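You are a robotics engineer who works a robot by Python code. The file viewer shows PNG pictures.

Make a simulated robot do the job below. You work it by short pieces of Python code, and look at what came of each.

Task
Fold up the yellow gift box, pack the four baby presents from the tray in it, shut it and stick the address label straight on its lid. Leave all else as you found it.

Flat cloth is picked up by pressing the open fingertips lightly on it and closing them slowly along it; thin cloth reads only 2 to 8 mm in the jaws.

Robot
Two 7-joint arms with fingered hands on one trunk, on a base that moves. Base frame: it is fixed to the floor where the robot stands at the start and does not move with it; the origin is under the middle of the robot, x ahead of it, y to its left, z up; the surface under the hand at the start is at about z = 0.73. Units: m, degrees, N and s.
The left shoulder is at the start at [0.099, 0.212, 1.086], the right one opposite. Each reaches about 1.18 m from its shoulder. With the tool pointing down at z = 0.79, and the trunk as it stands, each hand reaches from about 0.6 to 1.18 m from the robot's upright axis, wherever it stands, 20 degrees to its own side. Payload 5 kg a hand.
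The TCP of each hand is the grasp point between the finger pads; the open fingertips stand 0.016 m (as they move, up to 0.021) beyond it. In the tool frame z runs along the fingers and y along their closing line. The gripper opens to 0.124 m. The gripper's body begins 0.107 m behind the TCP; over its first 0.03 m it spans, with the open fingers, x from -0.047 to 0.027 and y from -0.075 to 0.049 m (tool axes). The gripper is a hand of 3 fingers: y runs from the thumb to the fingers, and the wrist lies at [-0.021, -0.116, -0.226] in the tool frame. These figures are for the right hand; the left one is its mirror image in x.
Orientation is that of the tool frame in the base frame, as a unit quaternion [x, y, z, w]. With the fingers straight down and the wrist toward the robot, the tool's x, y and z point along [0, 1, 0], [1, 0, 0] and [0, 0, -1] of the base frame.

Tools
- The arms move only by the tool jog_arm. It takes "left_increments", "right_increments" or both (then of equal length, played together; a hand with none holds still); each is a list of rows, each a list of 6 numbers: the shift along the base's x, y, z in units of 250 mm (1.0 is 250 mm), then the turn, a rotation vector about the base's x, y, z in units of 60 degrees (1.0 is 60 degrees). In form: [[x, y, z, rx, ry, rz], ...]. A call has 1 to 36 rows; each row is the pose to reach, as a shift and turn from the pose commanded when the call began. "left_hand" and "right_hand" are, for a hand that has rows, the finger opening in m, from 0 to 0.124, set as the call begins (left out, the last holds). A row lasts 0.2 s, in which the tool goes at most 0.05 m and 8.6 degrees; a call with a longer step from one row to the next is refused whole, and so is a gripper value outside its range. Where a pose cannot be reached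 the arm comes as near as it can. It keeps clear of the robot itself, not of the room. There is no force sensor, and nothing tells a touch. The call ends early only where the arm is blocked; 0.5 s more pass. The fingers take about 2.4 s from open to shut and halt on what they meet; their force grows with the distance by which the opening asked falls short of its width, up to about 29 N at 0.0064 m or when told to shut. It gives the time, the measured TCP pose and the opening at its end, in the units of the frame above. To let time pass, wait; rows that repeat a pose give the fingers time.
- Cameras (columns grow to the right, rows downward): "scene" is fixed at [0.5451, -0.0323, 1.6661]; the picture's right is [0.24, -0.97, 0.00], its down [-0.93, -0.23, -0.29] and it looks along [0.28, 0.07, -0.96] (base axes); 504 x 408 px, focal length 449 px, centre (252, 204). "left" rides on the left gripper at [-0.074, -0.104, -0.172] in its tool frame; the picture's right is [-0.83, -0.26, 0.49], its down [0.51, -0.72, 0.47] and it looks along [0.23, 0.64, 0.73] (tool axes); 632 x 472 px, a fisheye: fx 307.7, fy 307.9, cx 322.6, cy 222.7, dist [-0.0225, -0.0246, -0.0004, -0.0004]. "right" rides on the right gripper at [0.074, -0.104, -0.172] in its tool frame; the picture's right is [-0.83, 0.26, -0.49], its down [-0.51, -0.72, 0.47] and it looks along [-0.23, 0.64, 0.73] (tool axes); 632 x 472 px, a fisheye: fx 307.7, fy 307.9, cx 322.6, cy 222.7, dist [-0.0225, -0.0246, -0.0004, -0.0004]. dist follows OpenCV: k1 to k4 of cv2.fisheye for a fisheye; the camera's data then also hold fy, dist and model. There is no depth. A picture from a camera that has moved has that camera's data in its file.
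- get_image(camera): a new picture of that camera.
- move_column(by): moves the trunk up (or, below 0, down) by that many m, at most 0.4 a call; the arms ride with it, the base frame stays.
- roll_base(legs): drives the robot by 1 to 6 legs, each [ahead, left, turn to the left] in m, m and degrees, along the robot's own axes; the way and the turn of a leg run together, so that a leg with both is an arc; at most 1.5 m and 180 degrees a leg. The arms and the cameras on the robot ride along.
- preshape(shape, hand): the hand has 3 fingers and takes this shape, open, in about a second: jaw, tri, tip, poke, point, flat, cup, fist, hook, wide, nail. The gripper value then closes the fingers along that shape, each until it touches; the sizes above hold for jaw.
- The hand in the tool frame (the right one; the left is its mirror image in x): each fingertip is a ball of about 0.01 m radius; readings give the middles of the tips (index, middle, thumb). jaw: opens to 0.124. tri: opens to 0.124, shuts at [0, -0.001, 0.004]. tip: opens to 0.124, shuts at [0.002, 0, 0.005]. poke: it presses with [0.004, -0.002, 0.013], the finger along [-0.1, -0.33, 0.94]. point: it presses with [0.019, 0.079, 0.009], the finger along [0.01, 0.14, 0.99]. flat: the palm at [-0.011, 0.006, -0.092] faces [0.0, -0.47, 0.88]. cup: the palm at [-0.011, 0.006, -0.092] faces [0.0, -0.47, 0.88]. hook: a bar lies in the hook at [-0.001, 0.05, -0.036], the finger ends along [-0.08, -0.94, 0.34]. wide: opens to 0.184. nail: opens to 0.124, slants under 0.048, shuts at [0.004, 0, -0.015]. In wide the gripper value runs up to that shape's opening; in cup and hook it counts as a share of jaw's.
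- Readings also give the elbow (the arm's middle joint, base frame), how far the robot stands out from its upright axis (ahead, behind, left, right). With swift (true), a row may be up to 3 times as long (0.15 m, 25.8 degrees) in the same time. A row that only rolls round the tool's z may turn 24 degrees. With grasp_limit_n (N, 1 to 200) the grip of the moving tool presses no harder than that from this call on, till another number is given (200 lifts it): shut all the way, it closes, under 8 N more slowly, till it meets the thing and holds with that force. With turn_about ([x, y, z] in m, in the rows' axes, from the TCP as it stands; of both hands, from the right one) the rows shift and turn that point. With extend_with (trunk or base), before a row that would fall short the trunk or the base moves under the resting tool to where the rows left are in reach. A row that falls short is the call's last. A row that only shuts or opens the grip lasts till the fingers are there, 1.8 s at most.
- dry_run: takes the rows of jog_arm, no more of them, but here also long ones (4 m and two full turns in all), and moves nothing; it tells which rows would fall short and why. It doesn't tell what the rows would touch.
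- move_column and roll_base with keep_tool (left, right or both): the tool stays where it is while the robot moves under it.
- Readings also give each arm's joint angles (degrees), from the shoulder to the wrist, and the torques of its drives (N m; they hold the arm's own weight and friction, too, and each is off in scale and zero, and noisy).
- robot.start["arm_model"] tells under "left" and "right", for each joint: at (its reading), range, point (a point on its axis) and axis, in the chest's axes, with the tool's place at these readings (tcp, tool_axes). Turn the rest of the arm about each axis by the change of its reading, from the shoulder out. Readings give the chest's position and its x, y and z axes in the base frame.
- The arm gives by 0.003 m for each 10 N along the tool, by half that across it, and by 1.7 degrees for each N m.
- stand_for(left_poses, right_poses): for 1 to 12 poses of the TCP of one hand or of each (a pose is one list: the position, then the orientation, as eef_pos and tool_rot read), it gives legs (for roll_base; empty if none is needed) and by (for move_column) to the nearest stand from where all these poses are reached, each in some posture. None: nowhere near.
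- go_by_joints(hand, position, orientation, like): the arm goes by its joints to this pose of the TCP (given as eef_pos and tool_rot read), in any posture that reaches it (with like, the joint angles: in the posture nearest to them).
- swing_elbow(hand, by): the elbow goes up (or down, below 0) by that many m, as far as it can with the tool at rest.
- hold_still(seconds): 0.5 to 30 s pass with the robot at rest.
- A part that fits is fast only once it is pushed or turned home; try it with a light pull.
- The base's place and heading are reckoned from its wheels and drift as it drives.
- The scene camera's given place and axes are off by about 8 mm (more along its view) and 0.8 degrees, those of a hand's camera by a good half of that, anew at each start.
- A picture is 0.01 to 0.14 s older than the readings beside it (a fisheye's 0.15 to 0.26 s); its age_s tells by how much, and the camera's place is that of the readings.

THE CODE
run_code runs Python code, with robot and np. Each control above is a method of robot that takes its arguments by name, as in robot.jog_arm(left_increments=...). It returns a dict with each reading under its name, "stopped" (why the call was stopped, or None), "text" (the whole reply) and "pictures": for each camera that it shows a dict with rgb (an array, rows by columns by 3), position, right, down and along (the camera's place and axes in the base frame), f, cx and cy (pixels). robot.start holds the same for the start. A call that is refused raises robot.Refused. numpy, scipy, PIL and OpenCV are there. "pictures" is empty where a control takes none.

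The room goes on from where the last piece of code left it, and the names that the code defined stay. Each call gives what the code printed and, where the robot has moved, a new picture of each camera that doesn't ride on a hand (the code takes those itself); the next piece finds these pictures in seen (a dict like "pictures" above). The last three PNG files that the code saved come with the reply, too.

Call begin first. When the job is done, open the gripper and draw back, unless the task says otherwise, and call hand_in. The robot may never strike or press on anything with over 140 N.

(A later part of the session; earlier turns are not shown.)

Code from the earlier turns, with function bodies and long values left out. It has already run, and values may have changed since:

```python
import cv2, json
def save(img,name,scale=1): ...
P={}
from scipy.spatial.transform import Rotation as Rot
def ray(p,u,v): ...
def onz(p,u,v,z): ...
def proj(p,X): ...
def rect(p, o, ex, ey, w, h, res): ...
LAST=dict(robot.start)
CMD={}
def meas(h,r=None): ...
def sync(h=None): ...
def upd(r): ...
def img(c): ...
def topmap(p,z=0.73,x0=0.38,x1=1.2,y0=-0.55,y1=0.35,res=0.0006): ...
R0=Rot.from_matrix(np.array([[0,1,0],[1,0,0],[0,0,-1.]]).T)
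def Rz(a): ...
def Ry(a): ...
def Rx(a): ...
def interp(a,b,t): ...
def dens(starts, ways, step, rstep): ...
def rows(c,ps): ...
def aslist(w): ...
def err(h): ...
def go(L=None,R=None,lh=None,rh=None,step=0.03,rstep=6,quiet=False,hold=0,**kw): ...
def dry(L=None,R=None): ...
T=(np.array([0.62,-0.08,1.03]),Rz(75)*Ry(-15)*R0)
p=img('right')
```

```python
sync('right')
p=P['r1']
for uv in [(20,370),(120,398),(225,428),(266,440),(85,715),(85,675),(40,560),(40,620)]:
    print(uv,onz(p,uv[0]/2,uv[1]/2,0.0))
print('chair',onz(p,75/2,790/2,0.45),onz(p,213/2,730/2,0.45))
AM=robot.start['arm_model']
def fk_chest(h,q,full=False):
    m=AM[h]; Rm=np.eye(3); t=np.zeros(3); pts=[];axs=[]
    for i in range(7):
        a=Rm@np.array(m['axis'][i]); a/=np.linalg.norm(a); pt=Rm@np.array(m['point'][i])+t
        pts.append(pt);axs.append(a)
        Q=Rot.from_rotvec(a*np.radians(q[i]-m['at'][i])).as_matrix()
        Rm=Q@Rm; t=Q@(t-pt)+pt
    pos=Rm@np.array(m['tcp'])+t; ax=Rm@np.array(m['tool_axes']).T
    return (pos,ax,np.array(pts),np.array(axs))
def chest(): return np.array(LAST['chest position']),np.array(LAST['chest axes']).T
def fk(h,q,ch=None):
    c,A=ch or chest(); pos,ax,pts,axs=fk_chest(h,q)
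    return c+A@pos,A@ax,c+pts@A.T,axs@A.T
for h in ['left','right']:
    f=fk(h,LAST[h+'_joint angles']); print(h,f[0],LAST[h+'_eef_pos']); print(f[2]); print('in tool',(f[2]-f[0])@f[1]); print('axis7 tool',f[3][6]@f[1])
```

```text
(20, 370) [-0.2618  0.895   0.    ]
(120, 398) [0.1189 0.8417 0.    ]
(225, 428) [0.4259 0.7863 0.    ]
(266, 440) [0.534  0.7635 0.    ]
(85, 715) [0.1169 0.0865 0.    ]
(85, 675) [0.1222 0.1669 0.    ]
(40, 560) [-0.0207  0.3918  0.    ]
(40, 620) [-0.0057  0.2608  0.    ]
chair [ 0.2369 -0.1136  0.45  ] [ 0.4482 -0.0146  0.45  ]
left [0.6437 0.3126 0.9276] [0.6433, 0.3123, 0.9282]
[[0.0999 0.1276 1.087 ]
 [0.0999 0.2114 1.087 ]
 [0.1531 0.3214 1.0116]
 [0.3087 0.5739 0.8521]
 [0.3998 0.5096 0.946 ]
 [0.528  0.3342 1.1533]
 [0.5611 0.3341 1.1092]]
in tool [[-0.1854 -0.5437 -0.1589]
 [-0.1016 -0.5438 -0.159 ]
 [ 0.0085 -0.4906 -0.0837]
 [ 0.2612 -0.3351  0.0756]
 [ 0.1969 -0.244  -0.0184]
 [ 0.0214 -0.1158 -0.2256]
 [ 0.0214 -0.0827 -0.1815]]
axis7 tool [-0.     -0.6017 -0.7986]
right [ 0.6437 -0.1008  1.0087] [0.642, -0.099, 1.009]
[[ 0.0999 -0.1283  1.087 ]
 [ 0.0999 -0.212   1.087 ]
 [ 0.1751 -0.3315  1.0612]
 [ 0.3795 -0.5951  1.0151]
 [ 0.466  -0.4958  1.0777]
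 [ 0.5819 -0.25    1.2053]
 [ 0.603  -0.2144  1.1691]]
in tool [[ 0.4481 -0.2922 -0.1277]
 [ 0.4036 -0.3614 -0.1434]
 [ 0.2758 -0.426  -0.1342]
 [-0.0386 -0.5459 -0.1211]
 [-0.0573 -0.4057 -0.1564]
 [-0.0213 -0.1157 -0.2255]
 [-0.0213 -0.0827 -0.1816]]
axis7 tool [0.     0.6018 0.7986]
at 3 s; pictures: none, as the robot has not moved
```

```python
def go(L=None,R=None,lh=None,rh=None,step=0.03,rstep=6,quiet=False,hold=0,**kw):
    ways={}
    if L is not None: ways['left']=aslist(L)
    if R is not None: ways['right']=aslist(R)
    if lh is not None and L is None: ways['left']=[CMD['left']]*(len(ways['right']) if 'right' in ways else 1)
    if rh is not None and R is None: ways['right']=[CMD['right']]*(len(ways['left']) if 'left' in ways else 1)
    D=dens(CMD,ways,step,rstep)
    for h in D: D[h]+= [D[h][-1]]*hold
    n=len(next(iter(D.values()))); i=0; ok=True
    while i<n:
        j=i+1
        while j<n and j-i<36 and all(np.degrees((D[h][j][1]*CMD[h][1].inv()).magnitude())<150 for h in D): j+=1
        a={h+'_increments':rows(CMD[h],D[h][i:j]) for h in D}
        if i==0:
            if lh is not None: a['left_hand']=float(lh)
            if rh is not None: a['right_hand']=float(rh)
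        r=upd(robot.jog_arm(**a,**kw))
        for h in D: CMD[h]=D[h][j-1]
        odd=[l for l in r['text'].split('\n') if l.split(':')[0] not in robot.start and l.strip()]
        if odd: print('NOTE',odd)
        if r['stopped'] or any('out of reach' in l for l in odd):
            print('STOPPED',r['stopped']); ok=False
            for h in D: print(h,'err',*err(h)); sync(h)
            break
        i=j
    if not quiet:
        for h in D:
            e=err(h); print(h,'pos',meas(h)[0],'err mm',e[0].round(1),'deg',e[1].round(1),'gap',LAST[h+'_finger_gap'],'q',LAST[h+'_joint angles'],'elb',LAST[h+'_elbow'])
    return ok
d=ray(P['r1'],105,12); o=P['r1']['position']; n=np.array([0.163,0.987,0]); print('handle?',o+d*((np.array([0.4259,0.7863,0])-o)@n)/(d@n))
go(R=([0.72,-0.25,1.03],Rz(20)*R0))
T=([0.58,0.14,1.03],Rz(-70)*Ry(-10)*R0); print(dry(L=T))
go(L=T)
p=img('left'); P['l1']=p; save(p['rgb'],'l.png',2)
```

```text
handle? [0.2472 0.8158 0.897 ]
NOTE ["right joints allow a turn about the tool's z of: [330.0, -20.0]"]
right pos [ 0.7203 -0.2519  1.0302] err mm [ 0.3 -1.9  0.2] deg [0.6 0.  0.1] gap 0.1239 q [115.6, 60.4, -54.4, 114.7, -102.9, 84.2, -149.3] elb [0.3615, -0.6117, 1.061]
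every row is in reach
left fingertips at the last pose, as now bent (base frame): [[0.595, 0.071, 1.038], [0.619, 0.079, 1.037], [0.555, 0.207, 1.015]]
NOTE ["left joints allow a turn about the tool's z of: [180.0, -170.0]"]
left pos [0.5792 0.1407 1.0296] err mm [-0.8  0.7 -0.4] deg [ 0.1 -0.4 -0.1] gap 0.1233 q [86.9, 42.0, -15.9, 126.9, 93.0, -94.8, -3.0] elb [0.3997, 0.5227, 0.8842]
at 8 s; pictures: scene, l.png
```

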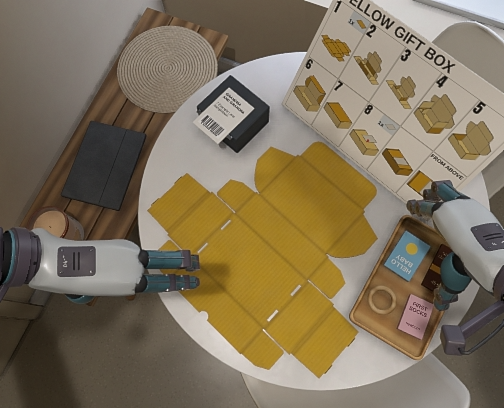

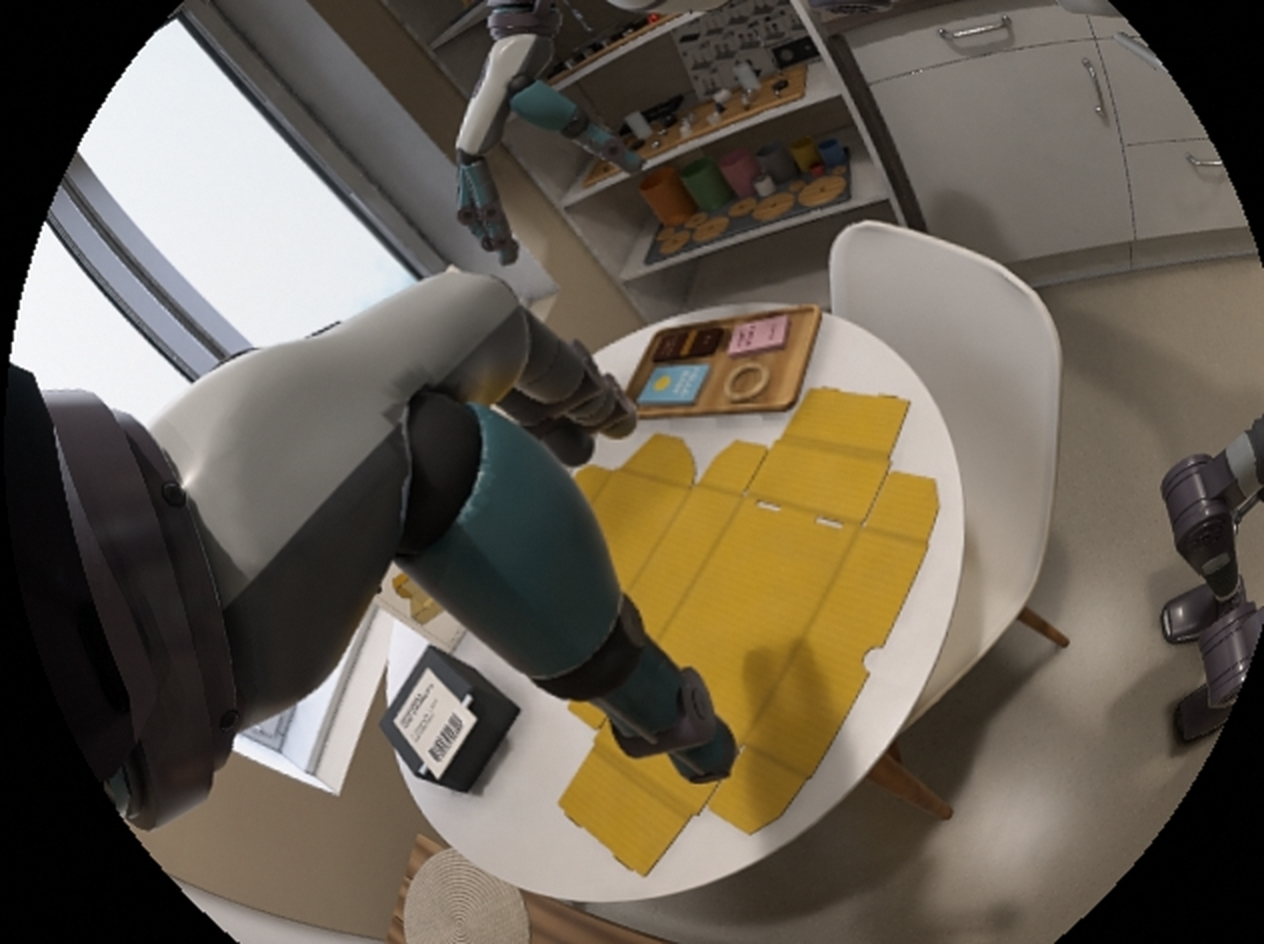

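```python
p=P['l1']
for z in [0.75,0.8,0.85]:
    print(z,onz(p,865/2,222/2,z),onz(p,1000/2,268/2,z),onz(p,1055/2,330/2,z), onz(seen['scene'],468,402,z), onz(seen['scene'],440,365,z))
go(L=([0.60,0.28,1.0],Rz(-50)*R0))
q=LAST['right_joint angles']
like=[q[0],q[1],q[2],q[3],q[4]+180,-q[5],q[6]+180]
try:
    r=upd(robot.go_by_joints(hand='right',position=[0.66,-0.22,1.1],orientation=list((Rz(20)*R0).as_quat()),like=like)); print(r['text']); sync('right')
except robot.Refused as e: print('refused',e)
```

```text
0.75 [ 0.4988 -0.4845  0.75  ] [ 0.3654 -0.302   0.75  ] [ 0.3426 -0.1883  0.75  ] [ 0.5319 -0.4537  0.75  ] [ 0.5851 -0.3947  0.75  ]
0.8 [ 0.495  -0.4005  0.8   ] [ 0.3771 -0.2393  0.8   ] [ 0.357  -0.1388  0.8   ] [ 0.5326 -0.4307  0.8   ] [ 0.5829 -0.375   0.8   ]
0.85 [ 0.4912 -0.3165  0.85  ] [ 0.3889 -0.1766  0.85  ] [ 0.3714 -0.0893  0.85  ] [ 0.5333 -0.4077  0.85  ] [ 0.5807 -0.3552  0.85  ]
NOTE ["left joints allow a turn about the tool's z of: [180.0, -160.0]"]
left pos [0.5986 0.2805 0.9995] err mm [-1.4  0.5 -0.5] deg [-0.3 -0.2 -0. ] gap 0.1234 q [80.1, 55.6, -9.9, 124.4, 88.9, -97.8, 0.7] elb [0.3159, 0.6044, 0.9144]
time: 14.8
left_eef_pos: [0.599, 0.2807, 0.9995]
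left_tool_rot: [0.94, 0.342, 0.002, 0.002]
left_finger_gap: 0.1234
left_shape: jaw
left_fingertips: [[-0.0081, 0.0707, 0.0041], [0.016, 0.0728, 0.0056], [0.0, -0.0719, 0.0021]]
left_joint angles: [80.5, 55.2, -9.7, 124.4, 88.8, -98.5, 0.7]
left_joint torques: [22.78, 14.01, 11.84, 0.96, 0.08, 1.27, 0.34]
left_elbow: [0.3178, 0.6011, 0.9084]
right_eef_pos: [0.6613, -0.2203, 1.1016]
right_tool_rot: [0.574, 0.819, 0.0, 0.001]
right_finger_gap: 0.124
right_shape: jaw
right_fingertips: [[0.009, 0.071, 0.0034], [-0.0165, 0.0718, 0.0049], [-0.0003, -0.0721, 0.0017]]
right_joint angles: [120.6, 57.7, -48.9, 120.0, 81.2, -94.5, 37.6]
right_joint torques: [33.96, -2.22, 12.24, -4.66, -1.42, 0.87, -0.07]
right_elbow: [0.3831, -0.6006, 1.0798]
trunk travel left (down, up): [-0.275, 0.288]
robot x, y, heading: [-0.0001, 0.0022, 0.1]
stands out: [0.759, 0.297, 0.698, 0.695]
chest position: [0.0827, -0.0009, 1.0944]
chest axes: [[0.806, 0.0, -0.592], [0.0, 1.0, 0.0], [0.592, 0.0, 0.806]]
at 15 s; pictures: scene
```

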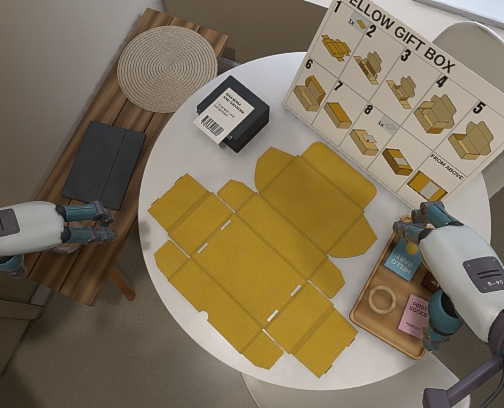

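```python
CAL=[]
def shot(c,keep=False):
    p=img(c); p=dict(p)
    if c!='scene': p['tool']=meas(c)
    p['cam']=c
    if keep: CAL.append(p)
    return p
def go_(*a,**k): return go(*a,**k)
import re
_go_src=None
go(L=([0.80,0.08,0.95],Rz(-10)*Ry(-25)*R0),R=([0.62,-0.28,1.05],Rz(20)*R0))
robot.hold_still(seconds=0.5)
p=shot('left',True); save(p['rgb'],'l.png',2)
```

```text
NOTE ["left joints allow a turn about the tool's z of: [230.0, -90.0]", "right joints allow a turn about the tool's z of: [110.0, -190.0]"]
left pos [0.7982 0.0815 0.9506] err mm [-1.8  1.5  0.6] deg [-0.1 -0.2  0.1] gap 0.1234 q [83.4, 29.1, -34.1, 121.6, 21.0, -86.5, 37.5] elb [0.4304, 0.4304, 0.8207]
right pos [ 0.6173 -0.2791  1.0481] err mm [-2.7  0.9 -1.9] deg [-0.1 -0.1  0.2] gap 0.124 q [112.1, 70.5, -46.4, 127.2, 83.3, -86.5, 33.9] elb [0.2828, -0.6532, 1.0699]
at 18 s; pictures: scene, l.png
```

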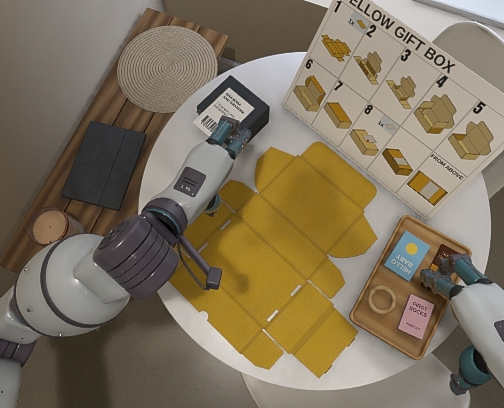

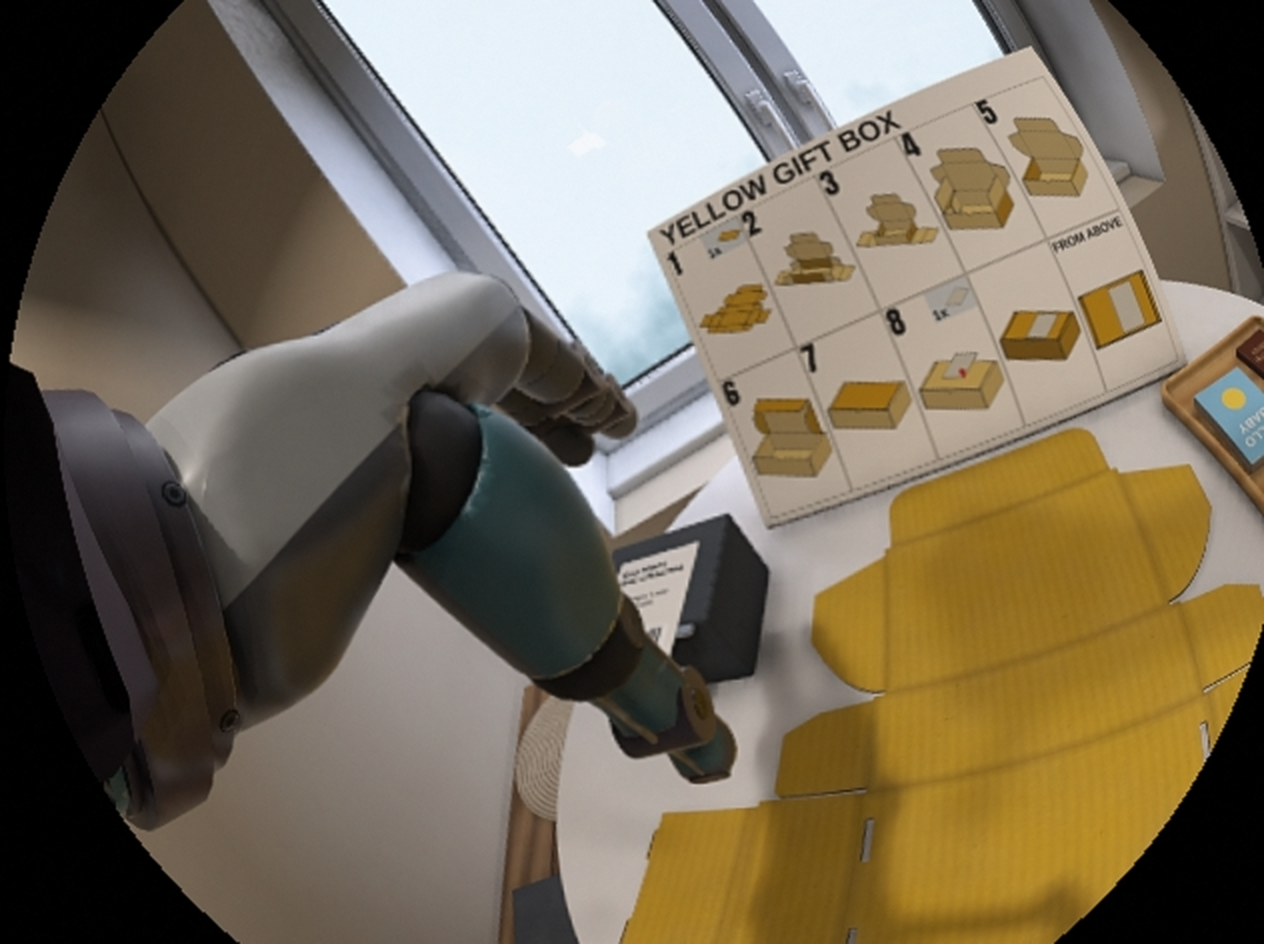

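```python
def go(L=None,R=None,lh=None,rh=None,step=0.03,rstep=6,quiet=False,hold=0,**kw):
    ways={}
    if L is not None: ways['left']=aslist(L)
    if R is not None: ways['right']=aslist(R)
    if lh is not None and L is None: ways['left']=[CMD['left']]*(len(ways['right']) if 'right' in ways else 1)
    if rh is not None and R is None: ways['right']=[CMD['right']]*(len(ways['left']) if 'left' in ways else 1)
    D=dens(CMD,ways,step,rstep)
    for h in D: D[h]+= [D[h][-1]]*hold
    n=len(next(iter(D.values()))); i=0; ok=True
    while i<n:
        j=i+1
        while j<n and j-i<36 and all(np.degrees((D[h][j][1]*CMD[h][1].inv()).magnitude())<150 for h in D): j+=1
        a={h+'_increments':rows(CMD[h],D[h][i:j]) for h in D}
        if i==0:
            if lh is not None: a['left_hand']=float(lh)
            if rh is not None: a['right_hand']=float(rh)
        r=upd(robot.jog_arm(**a,**kw))
        for h in D: CMD[h]=D[h][j-1]
        odd=[l for l in r['text'].split('\n') if l.split(':')[0] not in robot.start and l.strip() and 'joints allow a turn' not in l]
        if odd: print('NOTE',odd)
        if r['stopped'] or any('out of reach' in l for l in odd):
            print('STOPPED',r['stopped']); ok=False
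            for h in D: print(h,'err',*err(h)); sync(h)
            break
        i=j
    if not quiet:
        for h in D:
            e=err(h); print(h[0],'pos',meas(h)[0],'err',e[0].round(1),e[1].round(1),'gap',LAST[h+'_finger_gap'],'q',np.round(LAST[h+'_joint angles']).astype(int),'elb',np.round(LAST[h+'_elbow'],2))
    return ok
def rest(t=0.5): upd(robot.hold_still(seconds=t))
for T in [([0.76,0.17,0.86],Rz(-20)*Ry(15)*R0),([0.66,0.12,0.82],Rz(-50)*Ry(15)*R0),([0.80,0.05,0.84],Rz(-10)*Ry(15)*R0),([0.62,0.30,0.88],Rz(-40)*Ry(0)*R0)]:
    go(L=T); rest(); shot('left',True)
shot('scene',True)
for T in [([0.64,-0.16,0.86],Rz(0)*Ry(15)*R0),([0.62,-0.05,0.83],Rz(50)*Ry(15)*R0),([0.76,-0.16,0.86],Rz(20)*Ry(15)*R0),([0.62,-0.28,0.98],Rz(20)*R0)]:
    go(R=T); rest(); shot('right',True)
th=np.radians(-29.5); BV=np.array([np.cos(th),np.sin(th),0]); BU=np.array([np.sin(th),-np.cos(th),0]); BO=np.array([0.684,0.012,0.732])
def bmap(p,z=None,u0=-0.27,u1=0.27,v0=-0.16,v1=0.34,res=0.0005):
    o=BO+u0*BU+v1*BV
    if z is not None: o[2]=z
    return rect(p,o,BU,-BV,u1-u0,v1-v0,res)
ims=[bmap(p,res=0.001) for p in CAL]
save(np.vstack([np.hstack(ims[0:3]),np.hstack(ims[3:6]),np.hstack(ims[6:9])]),'m.png')
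```

```text
l pos [0.7597 0.1698 0.8588] err [-0.3 -0.2 -1.2] [-0.1 -0.1  0. ] gap 0.1234 q [  90   34  -36  105   54 -104   24] elb [0.44 0.46 0.87]
l pos [0.6591 0.1208 0.8194] err [-0.9  0.8 -0.6] [ 0.1 -0.1 -0.3] gap 0.1234 q [ 86  38 -41 117  65 -99   8] elb [0.41 0.49 0.86]
l pos [0.7989 0.0506 0.8408] err [-1.1  0.6  0.8] [ 0.2 -0.   0.2] gap 0.1234 q [  95   23  -46   97   46 -104   38] elb [0.5  0.38 0.88]
l pos [0.6191 0.3017 0.8807] err [-0.9  1.7  0.7] [-0.1 -0.2 -0.2] gap 0.1235 q [ 65  66 -15 126  79 -78   3] elb [0.23 0.65 0.92]
r pos [ 0.6391 -0.1596  0.8601] err [-0.9  0.4  0.1] [ 0.1  0.  -0.2] gap 0.124 q [105  52 -62 125  64 -98  66] elb [ 0.4  -0.57  0.99]
r pos [ 0.6197 -0.0495  0.8295] err [-0.3  0.5 -0.5] [-0.2 -0.  -0.1] gap 0.124 q [105  42 -66 122  72 -86  24] elb [ 0.46 -0.51  0.96]
r pos [ 0.7599 -0.1591  0.8596] err [-0.1  0.9 -0.4] [0.1 0.1 0.2] gap 0.124 q [108  45 -64 105  69 -88  34] elb [ 0.45 -0.53  0.99]
r pos [ 0.6169 -0.2776  0.9782] err [-3.1  2.4 -1.8] [0.2 0.1 0.2] gap 0.124 q [106  74 -50 130  78 -78  34] elb [ 0.25 -0.66  1.05]
at 38 s; pictures: scene, m.png
```

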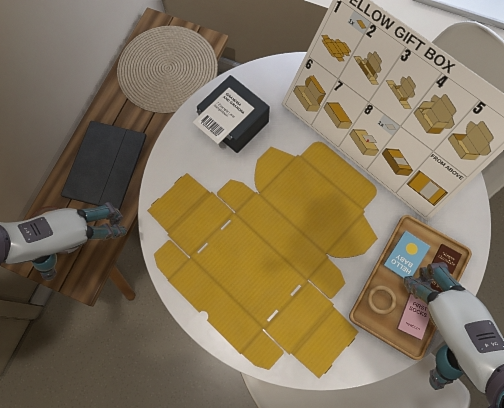

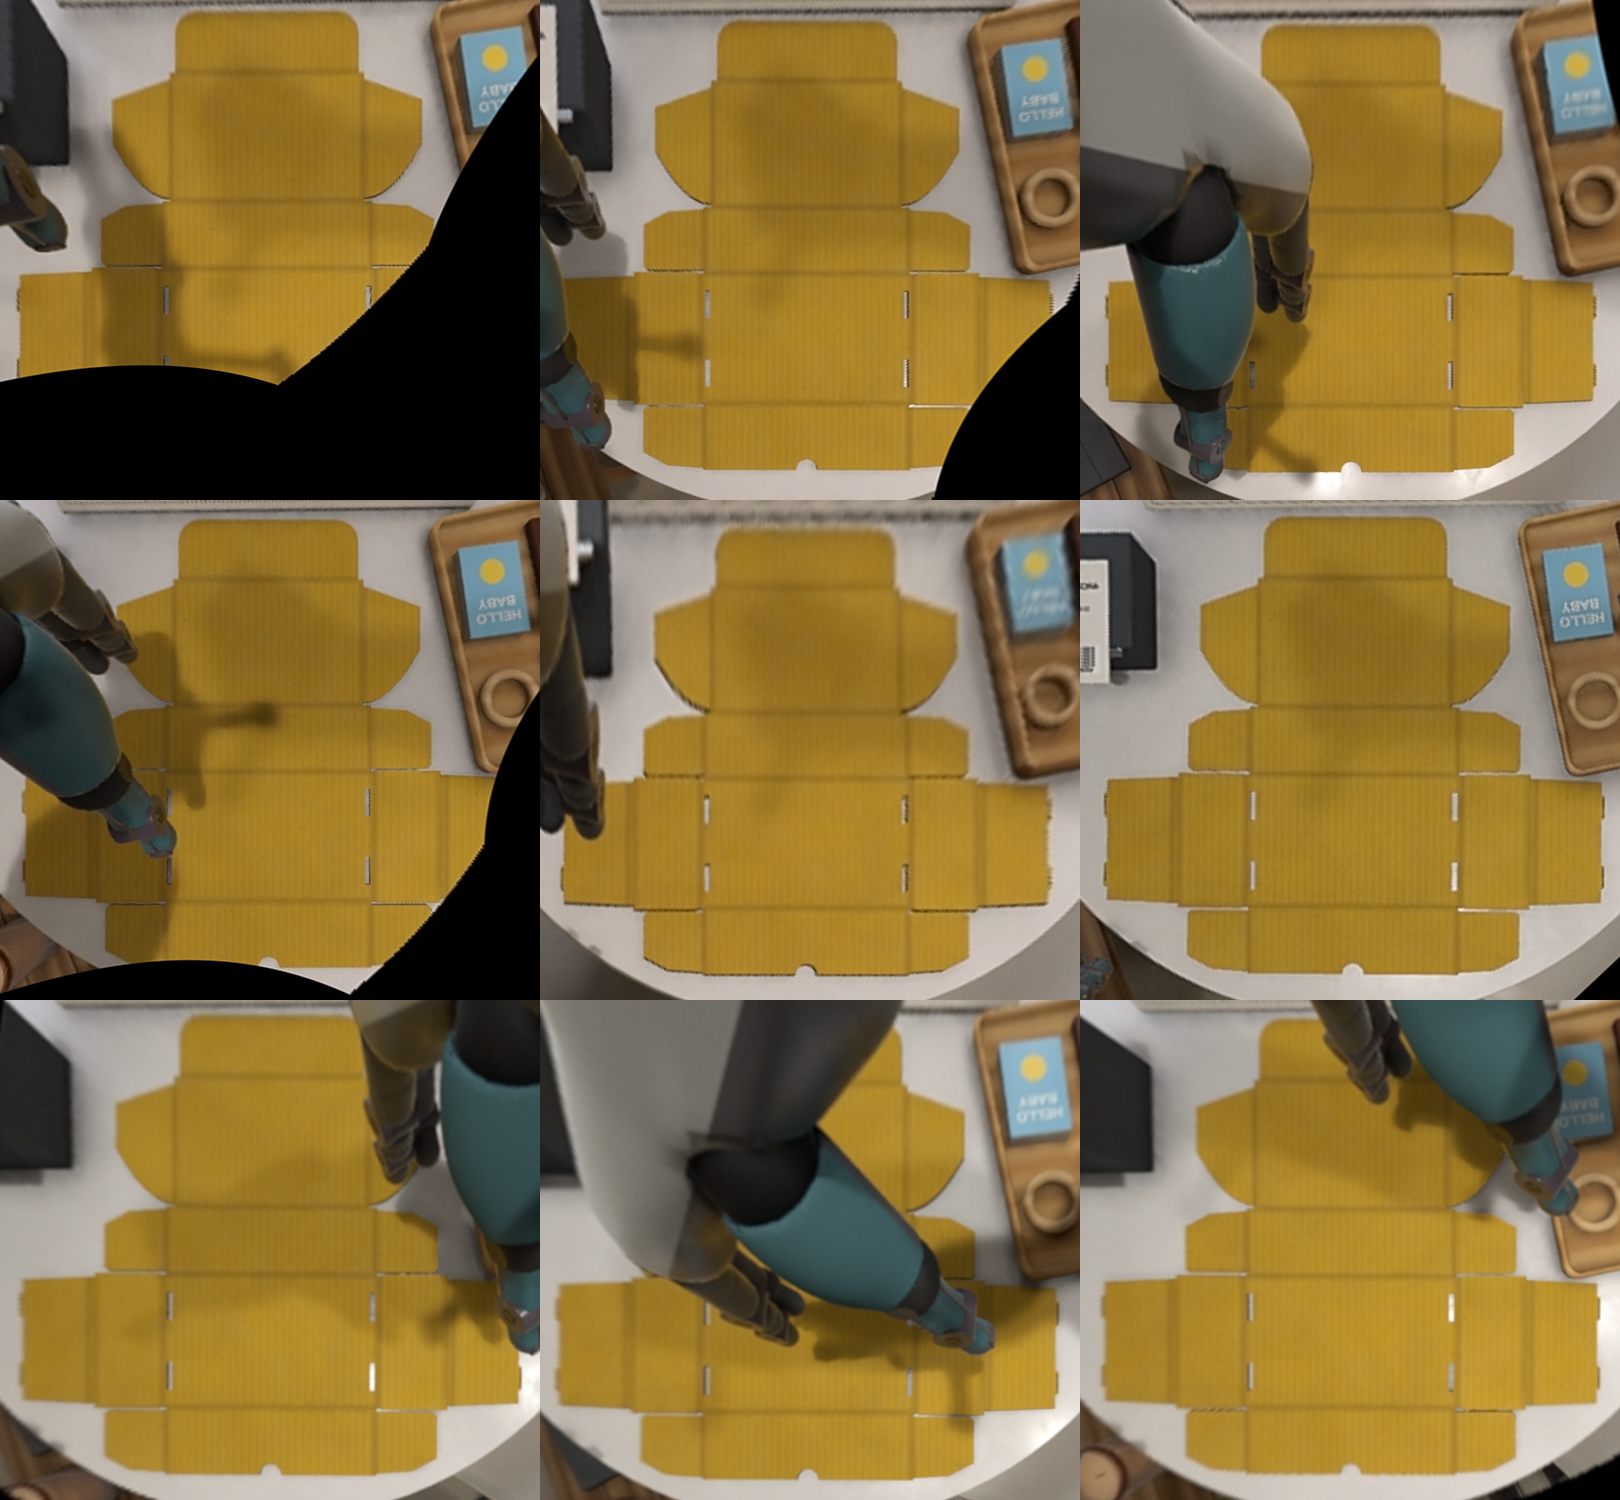

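```python
from scipy.optimize import least_squares
res=0.0005
def yel(im):
    f=im.astype(np.float32); s=f.sum(2)+20
    return np.clip(((f[...,0]+f[...,1])/2-f[...,2])/s*2.5,-0.2,1).astype(np.float32)
feat=np.array([(1253,805),(1253,875),(1455,806),(1455,876),(1352,966),(1189,912),(1189,957),(1519,912),(1519,960),(1189,771),(1189,725),(1520,771),(1520,727),(1201,603),(1509,605),(1268,522),(1438,522),(1107,780),(1107,899),(1601,783),(1601,902),(1250,705),(1460,707),(1263,577),(1447,578)],float)-[1080,500]
U0,V1=-0.29,0.36
def bm2(p): return bmap(p,u0=U0,u1=0.29,v0=-0.18,v1=V1,res=res)
def pix2w(x,y): return BO+(U0+(x+.5)*res)*BU+(V1-(y+.5)*res)*BV
fp=(feat+20)*2
ref=yel(bm2(CAL[5])); obs=[]
for k,p in enumerate(CAL):
    Y=yel(bm2(p)); n=0
    for i,(x,y) in enumerate(fp.astype(int)):
        w=36 if i<4 else 22; s=24
        t=ref[y-w:y+w+1,x-w:x+w+1]; a=Y[y-w-s:y+w+s+1,x-w-s:x+w+s+1]
        if a.shape!=(2*(w+s)+1,)*2: continue
        m=cv2.matchTemplate(a,t,cv2.TM_CCOEFF_NORMED); _,mx,_,l=cv2.minMaxLoc(m)
        if mx>(0.75 if i<4 else 0.92) and 0<l[0]<2*s and 0<l[1]<2*s:
            dx=0.5*(m[l[1],l[0]-1]-m[l[1],l[0]+1])/(m[l[1],l[0]-1]-2*mx+m[l[1],l[0]+1]); dy=0.5*(m[l[1]-1,l[0]]-m[l[1]+1,l[0]])/(m[l[1]-1,l[0]]-2*mx+m[l[1]+1,l[0]])
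            obs.append((k,i,proj(p,pix2w(x+l[0]-s+dx,y+l[1]-s+dy)))); n+=1
    print(k,p['cam'],n,end='; ')
def corr(p,c):
    q=dict(p); A=np.array([p['right'],p['down'],p['along']]).T
    Q=A@Rot.from_rotvec(c[3:6]).as_matrix()
    q['position']=p['position']+A@c[:3]; q['right'],q['down'],q['along']=Q.T
    return q
ci={'left':0,'right':1,'scene':2}
X0=np.array([pix2w(*f)[:2] for f in fp]); N=len(fp); K=len(CAL)
def resid(x):
    C=x[:18].reshape(3,6); z=x[18]; X=x[19:19+2*N].reshape(N,2); E=x[19+2*N:].reshape(K,6)
    ps=[corr(p,C[ci[p['cam']]]+E[k]) for k,p in enumerate(CAL)]
    r=[(proj(ps[k],np.r_[X[i],z])-uv)/0.5 for k,i,uv in obs]
    pri=np.r_[(C[:2]/np.r_[[0.004]*3,[0.007]*3]).ravel(),C[2]/np.r_[[0.008]*3,[0.014]*3],(E/np.r_[[0.0005]*3,[0.002]*3]).ravel(),(X-X0).ravel()/0.1]
    return np.r_[np.concatenate(r),pri]
sol=least_squares(resid,np.r_[np.zeros(18),0.732,X0.ravel(),np.zeros(6*K)],loss='soft_l1',x_scale=0.001)
CC=sol.x[:18].reshape(3,6); print('\n',CC*1000,sol.x[18]); print('rms px',np.sqrt(np.mean(sol.fun[:2*len(obs)]**2))*0.5); print((sol.x[19+2*N:].reshape(K,6)*1000).round(1))
cov=np.linalg.inv(sol.jac.T@sol.jac); print(np.sqrt(np.diag(cov))[:21]*1000)
```

```text
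0 left 15; 1 left 20; 2 left 16; 3 left 19; 4 left 12; 5 scene 25; 6 right 23; 7 right 17; 8 right 22; 9 right 25; 
 [[-0.6475  3.522  -9.1944  2.7124  4.3554  3.2227]
 [ 1.64    1.638  -2.259  -2.3897 -3.9756 -0.3408]
 [ 4.3674  0.2019 -6.3529  0.0024 -8.8219  1.3059]] 0.7312999524385758
rms px 0.7464782981610059
[[ 0.1 -0.1 -0.4 -0.5  0.8  0.3]
 [ 0.2 -0.   0.5 -0.9  0.3 -0.8]
 [ 0.1  0.2 -0.   0.1  0.   1.3]
 [-0.   0.4  0.2 -0.3  0.5  1. ]
 [-0.5 -0.4 -0.2  3.7 -1.6 -1.7]
 [ 0.   0.  -0.   0.  -0.2  0. ]
 [-1.4 -0.3  0.4  0.5 -1.7 -0.3]
 [ 0.1  0.4  0.1 -1.1  1.  -1.2]
 [ 0.1 -0.2 -0.6  1.3 -1.3  3.4]
 [ 0.3  0.2 -0.1 -0.8  1.5 -0.5]]
[1.0187 1.1129 1.4213 1.865  1.9839 2.0768 1.1693 1.1249 1.5194 1.9941 2.0546 2.2111 5.3862 5.1968 2.5928 5.6319 5.7438 3.193  1.4834 1.0456 1.032 ]
at 38 s; pictures: none, as the robot has not moved
```

```python
XF=sol.x[19:19+2*N].reshape(N,2); ZB=sol.x[18]
c4=XF[:4].mean(0); du=(XF[2]+XF[3]-XF[0]-XF[1]); du2=XF[19]+XF[20]-XF[17]-XF[18]
print(c4,np.degrees(np.arctan2(du[1],du[0]))+90,np.degrees(np.arctan2(du2[1],du2[0]))+90)
def setbox(o,deg):
    global BO,BU,BV,BTH
    BTH=deg; th=np.radians(deg); BV=np.array([np.cos(th),np.sin(th),0]); BU=np.array([np.sin(th),-np.cos(th),0]); BO=np.array([o[0],o[1],0.7313])
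setbox(c4,np.degrees(np.arctan2(du2[1],du2[0]))+90)
def shot(c,keep=False):
    p=dict(img(c)); p['cam']=c
    if c!='scene': p['tool']=meas(c)
    if keep: CAL.append(p)
    return corr(p,CC[ci[c]])
def grid(im,u0,v1,res,st=0.02):
    im=im.copy(); H,W=im.shape[:2]
    for u in np.arange(np.ceil(u0/st)*st,u0+W*res,st):
        for v in np.arange(np.floor(v1/st)*st,v1-H*res,-st):
            x=int(round((u-u0)/res-.5)); y=int(round((v1-v)/res-.5)); cv2.drawMarker(im,(x,y),(0,0,255),cv2.MARKER_CROSS,5,1)
        cv2.putText(im,'%d'%round(u*1000),(x-12,12),0,0.4,(255,0,0),1)
    for v in np.arange(np.floor(v1/st)*st,v1-H*res,-st):
        cv2.putText(im,'%d'%round(v*1000),(2,int((v1-v)/res)+4),0,0.4,(255,0,0),1)
    return im
EE=sol.x[19+2*N:].reshape(K,6)
ims=[bmap(corr(CAL[k],CC[ci[CAL[k]['cam']]]+EE[k]),res=0.0004).astype(float) for k in [1,2,3,5,8,9,6]]
save(grid(np.median(ims,0).astype(np.uint8),-0.27,0.34,0.0004),'m.png')
p=corr(CAL[2],CC[0]); 
def tips(h,pose=None):
    pose=pose or meas(h); return pose[0]+pose[1].apply(np.array(LAST[h+'_fingertips']))
out=[]
for k,h in [(2,'left'),(7,'right')]:
    p=corr(CAL[k],CC[ci[h]]); im=cv2.resize(p['rgb'],None,fx=3,fy=3,interpolation=cv2.INTER_CUBIC)
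    for pp,col in [(p,(0,255,0)),(CAL[k],(255,0,0))]:
        for t in tips(h,p['tool']):
            uv=proj(pp,t); cv2.circle(im,tuple(((uv+.5)*3).astype(int)),int(3*307*0.01/np.linalg.norm(t-p['position'])),col,1)
    out.append(im[500:1250,750:1200])
save(np.hstack(out),'t.png')
```

```text
[0.6793 0.0126] -29.754691266262043 -29.825573224064584
at 38 s; pictures: m.png, t.png
```

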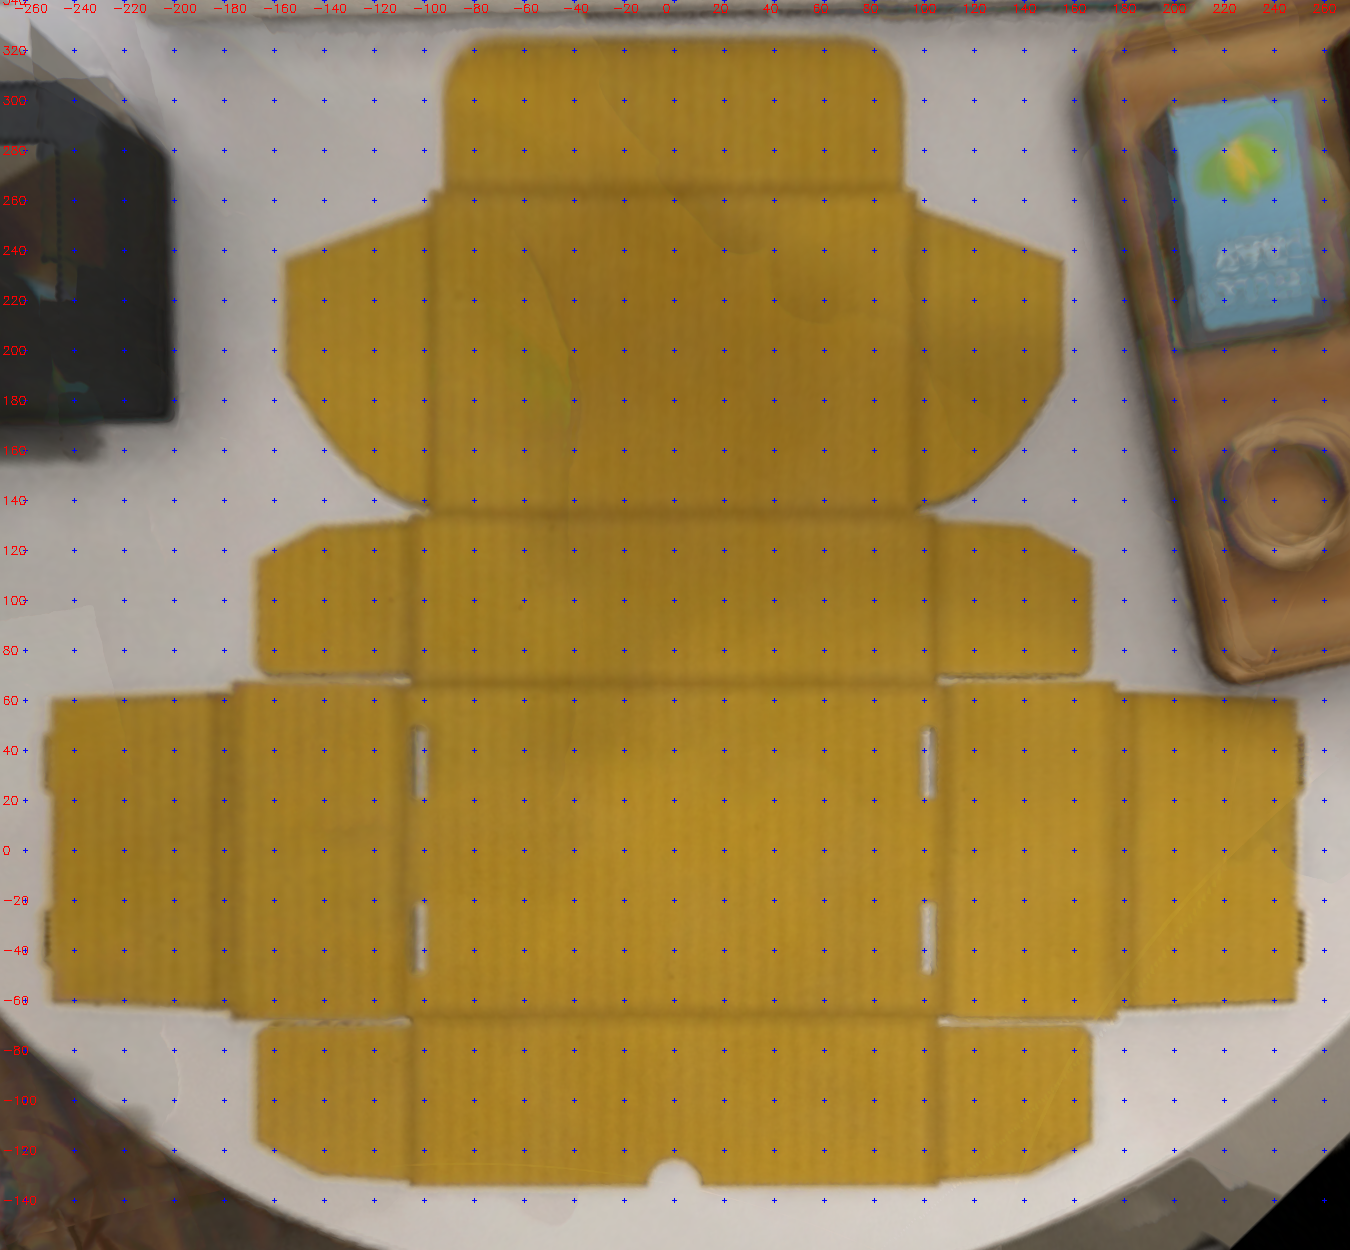

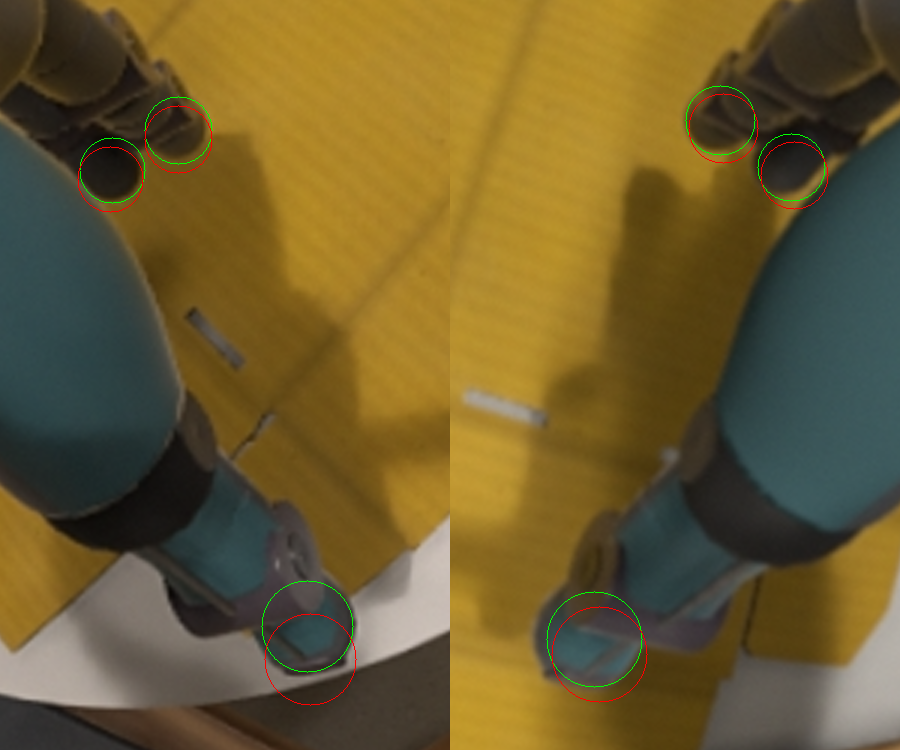

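```python
def shape(h,s):
    r=upd(robot.preshape(shape=s,hand=h))
    if r['stopped']: print('STOPPED',r['stopped'])
def view(p,target,fov=0.2,n=500,up=(0,0,1)):
    # virtual pinhole picture centred on target; fov = width in m at the target
    t=np.asarray(target,float); a=t-p['position']; a/=np.linalg.norm(a)
    r=np.cross(a,up); r/=np.linalg.norm(r); d=np.cross(a,r)
    return rect(p,t-r*fov/2-d*fov/2,r,d,fov+1e-9,fov+1e-9,fov/n)
shape('left','fist')
go(L=([0.74,0.14,0.90],Rz(-60)*Ry(-42)*R0),R=([0.60,-0.01,0.87],Rz(0)*R0))
ims=[]
for s,g in [('jaw',0.0),('jaw',0.04),('nail',0.048),('nail',0.02),('nail',0.0),('poke',None),('point',None),('tip',0.0)]:
    if LAST['right_shape']!=s: shape('right',s)
    if g is not None: go(rh=g,quiet=True,hold=8)
    rest()
    print(s,g,LAST['right_finger_gap'],LAST['right_fingertips'])
    p=shot('left'); ims.append(view(p,meas('right')[0]+[0,0,0.05],0.22,400))
save(np.vstack([np.hstack(ims[:4]),np.hstack(ims[4:])]),'h.png')
```

```text
l pos [0.7392 0.1404 0.8981] err [-0.8  0.4 -1.9] [ 0.2 -0.1  0.2] gap 0.0001 q [ 62  41 -13 113  92 -52 -33] elb [0.29 0.52 0.77]
r pos [ 0.5984 -0.0113  0.8671] err [-1.6 -1.3 -2.9] [ 0.1  0.2 -0. ] gap 0.124 q [ 112   36  -74  134   49 -104   87] elb [ 0.49 -0.46  1.  ]
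jaw 0.0 0.0 [[0.0087, 0.0044, 0.0041], [-0.0148, 0.0018, 0.003], [-0.0006, -0.0063, 0.0024]]
jaw 0.04 0.0383 [[0.0092, 0.0281, 0.0044], [-0.0151, 0.0289, 0.0054], [-0.0001, -0.0309, 0.0038]]
nail 0.048 0.0481 [[0.0029, 0.0339, -0.0151], [-0.0129, -0.0042, -0.0564], [0.003, -0.0347, -0.0161]]
nail 0.02 0.0192 [[0.0051, 0.0204, -0.0143], [-0.0132, -0.0038, -0.0564], [0.0037, -0.0206, -0.016]]
nail 0.0 0.0001 [[0.0064, 0.0054, -0.0146], [-0.0131, -0.0015, -0.0712], [0.0009, -0.0081, -0.0184]]
poke None 0.0001 [[0.0058, 0.0038, 0.0053], [-0.0122, -0.0037, -0.0557], [0.0097, -0.0046, -0.0479]]
point None 0.1192 [[0.0191, 0.0769, -0.0002], [-0.0138, -0.0084, -0.0691], [0.0227, 0.0375, -0.0324]]
tip 0.0 0.0 [[0.0039, 0.0046, 0.0052], [-0.0135, -0.004, -0.0646], [-0.0043, -0.0055, 0.0033]]
at 76 s; pictures: scene, h.png
```

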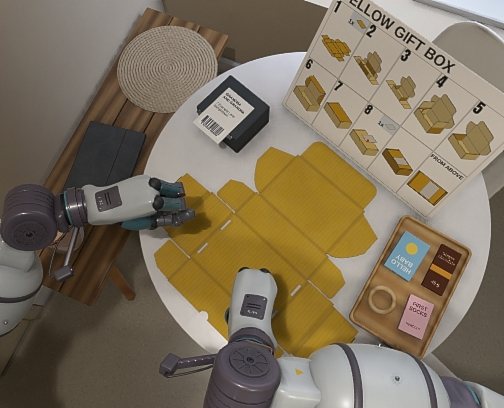

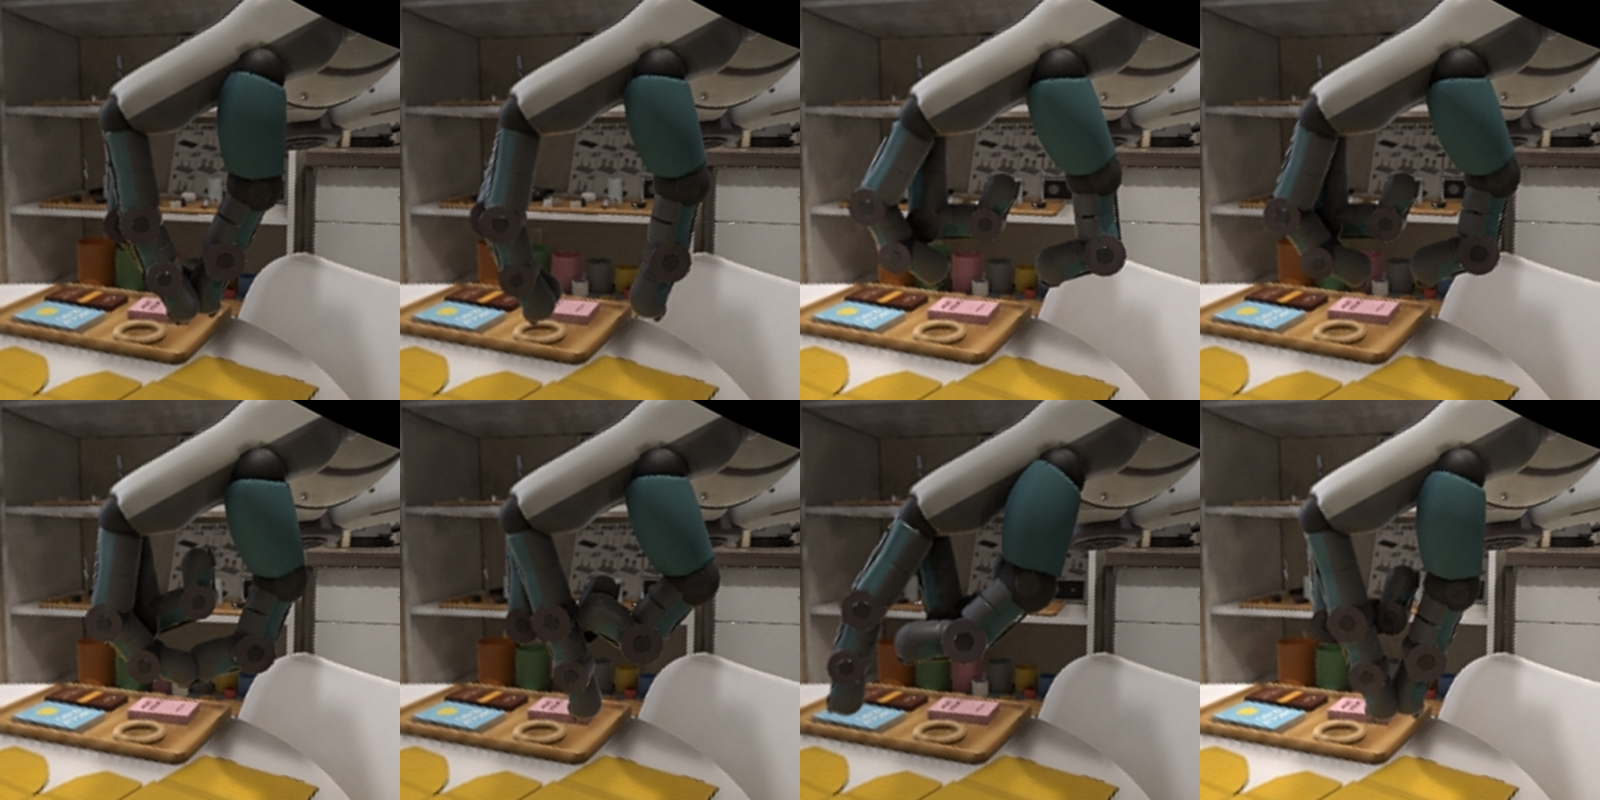

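```python
def gam(im,g=0.6): return (255*(im/255.)**g).astype(np.uint8)
HP={}
def side(p,pose,x=0.005,res=0.0005):
    c,Rr=pose; A=Rr.as_matrix()
    im=gam(rect(p,c+A@np.array([x,0.11,-0.16]),-A[:,1],A[:,2],0.22+1e-9,0.19+1e-9,res)).copy()
    for y in np.arange(-0.1,0.101,0.02):
        for z in np.arange(-0.14,0.021,0.02):
            cv2.drawMarker(im,(int((0.11-y)/res),int((z+0.16)/res)),(255,0,0) if abs(y)+abs(z)<1e-6 else (255,255,0),cv2.MARKER_CROSS,9 if abs(y)+abs(z)<1e-6 else 3,1)
    return im
go(R=([0.585,0.0,0.87],Rz(0)*R0),quiet=True)
ims=[]
for s,g in [('tip',0.02),('jaw',0.0),('jaw',0.07),('jaw',0.124),('nail',0.07),('nail',0.045),('hook',0.124),('poke',None),('point',None)]:
    if LAST['right_shape']!=s: shape('right',s)
    if g is not None: go(rh=g,quiet=True,hold=8)
    rest()
    print(s,g,LAST['right_finger_gap'],LAST['right_fingertips'])
    p=shot('left'); HP[(s,g)]=(p,meas('right'),LAST['right_fingertips']); im=side(p,meas('right')); cv2.putText(im,f'{s} {g}',(5,15),0,0.5,(255,255,255),1); ims.append(im)
save(np.vstack([np.hstack(ims[:3]),np.hstack(ims[3:6]),np.hstack(ims[6:])]),'h.png')
```

```text
tip 0.02 0.0174 [[0.0022, 0.0193, 0.0051], [-0.0129, -0.005, -0.0582], [-0.0002, -0.021, 0.0044]]
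jaw 0.0 0.0242 [[0.0074, 0.0582, 0.0061], [-0.0146, 0.0059, 0.005], [0.0007, -0.0074, 0.0046]]
jaw 0.07 0.0675 [[0.0082, 0.0433, 0.0042], [-0.0164, 0.044, 0.0048], [-0.0002, -0.0459, 0.0035]]
jaw 0.124 0.1175 [[0.0077, 0.0703, 0.003], [-0.0159, 0.0702, 0.0041], [-0.0004, -0.0724, 0.001]]
nail 0.07 0.071 [[0.0002, 0.0444, 0.0037], [-0.0127, -0.004, -0.0563], [-0.0006, -0.0458, 0.0034]]
nail 0.045 0.0451 [[0.0025, 0.0322, -0.0147], [-0.0131, -0.0044, -0.0567], [0.0021, -0.0329, -0.0158]]
hook 0.124 0.04 [[0.0113, 0.0418, -0.0202], [-0.0139, 0.0472, -0.0118], [0.0618, 0.0588, -0.0507]]
poke None 0.0 [[0.0048, 0.0014, 0.0043], [-0.0131, -0.0047, -0.0574], [0.0092, -0.0044, -0.0494]]
point None 0.119 [[0.0194, 0.0781, -0.0001], [-0.0137, -0.0081, -0.0694], [0.0227, 0.0375, -0.033]]
at 117 s; pictures: scene, h.png
```

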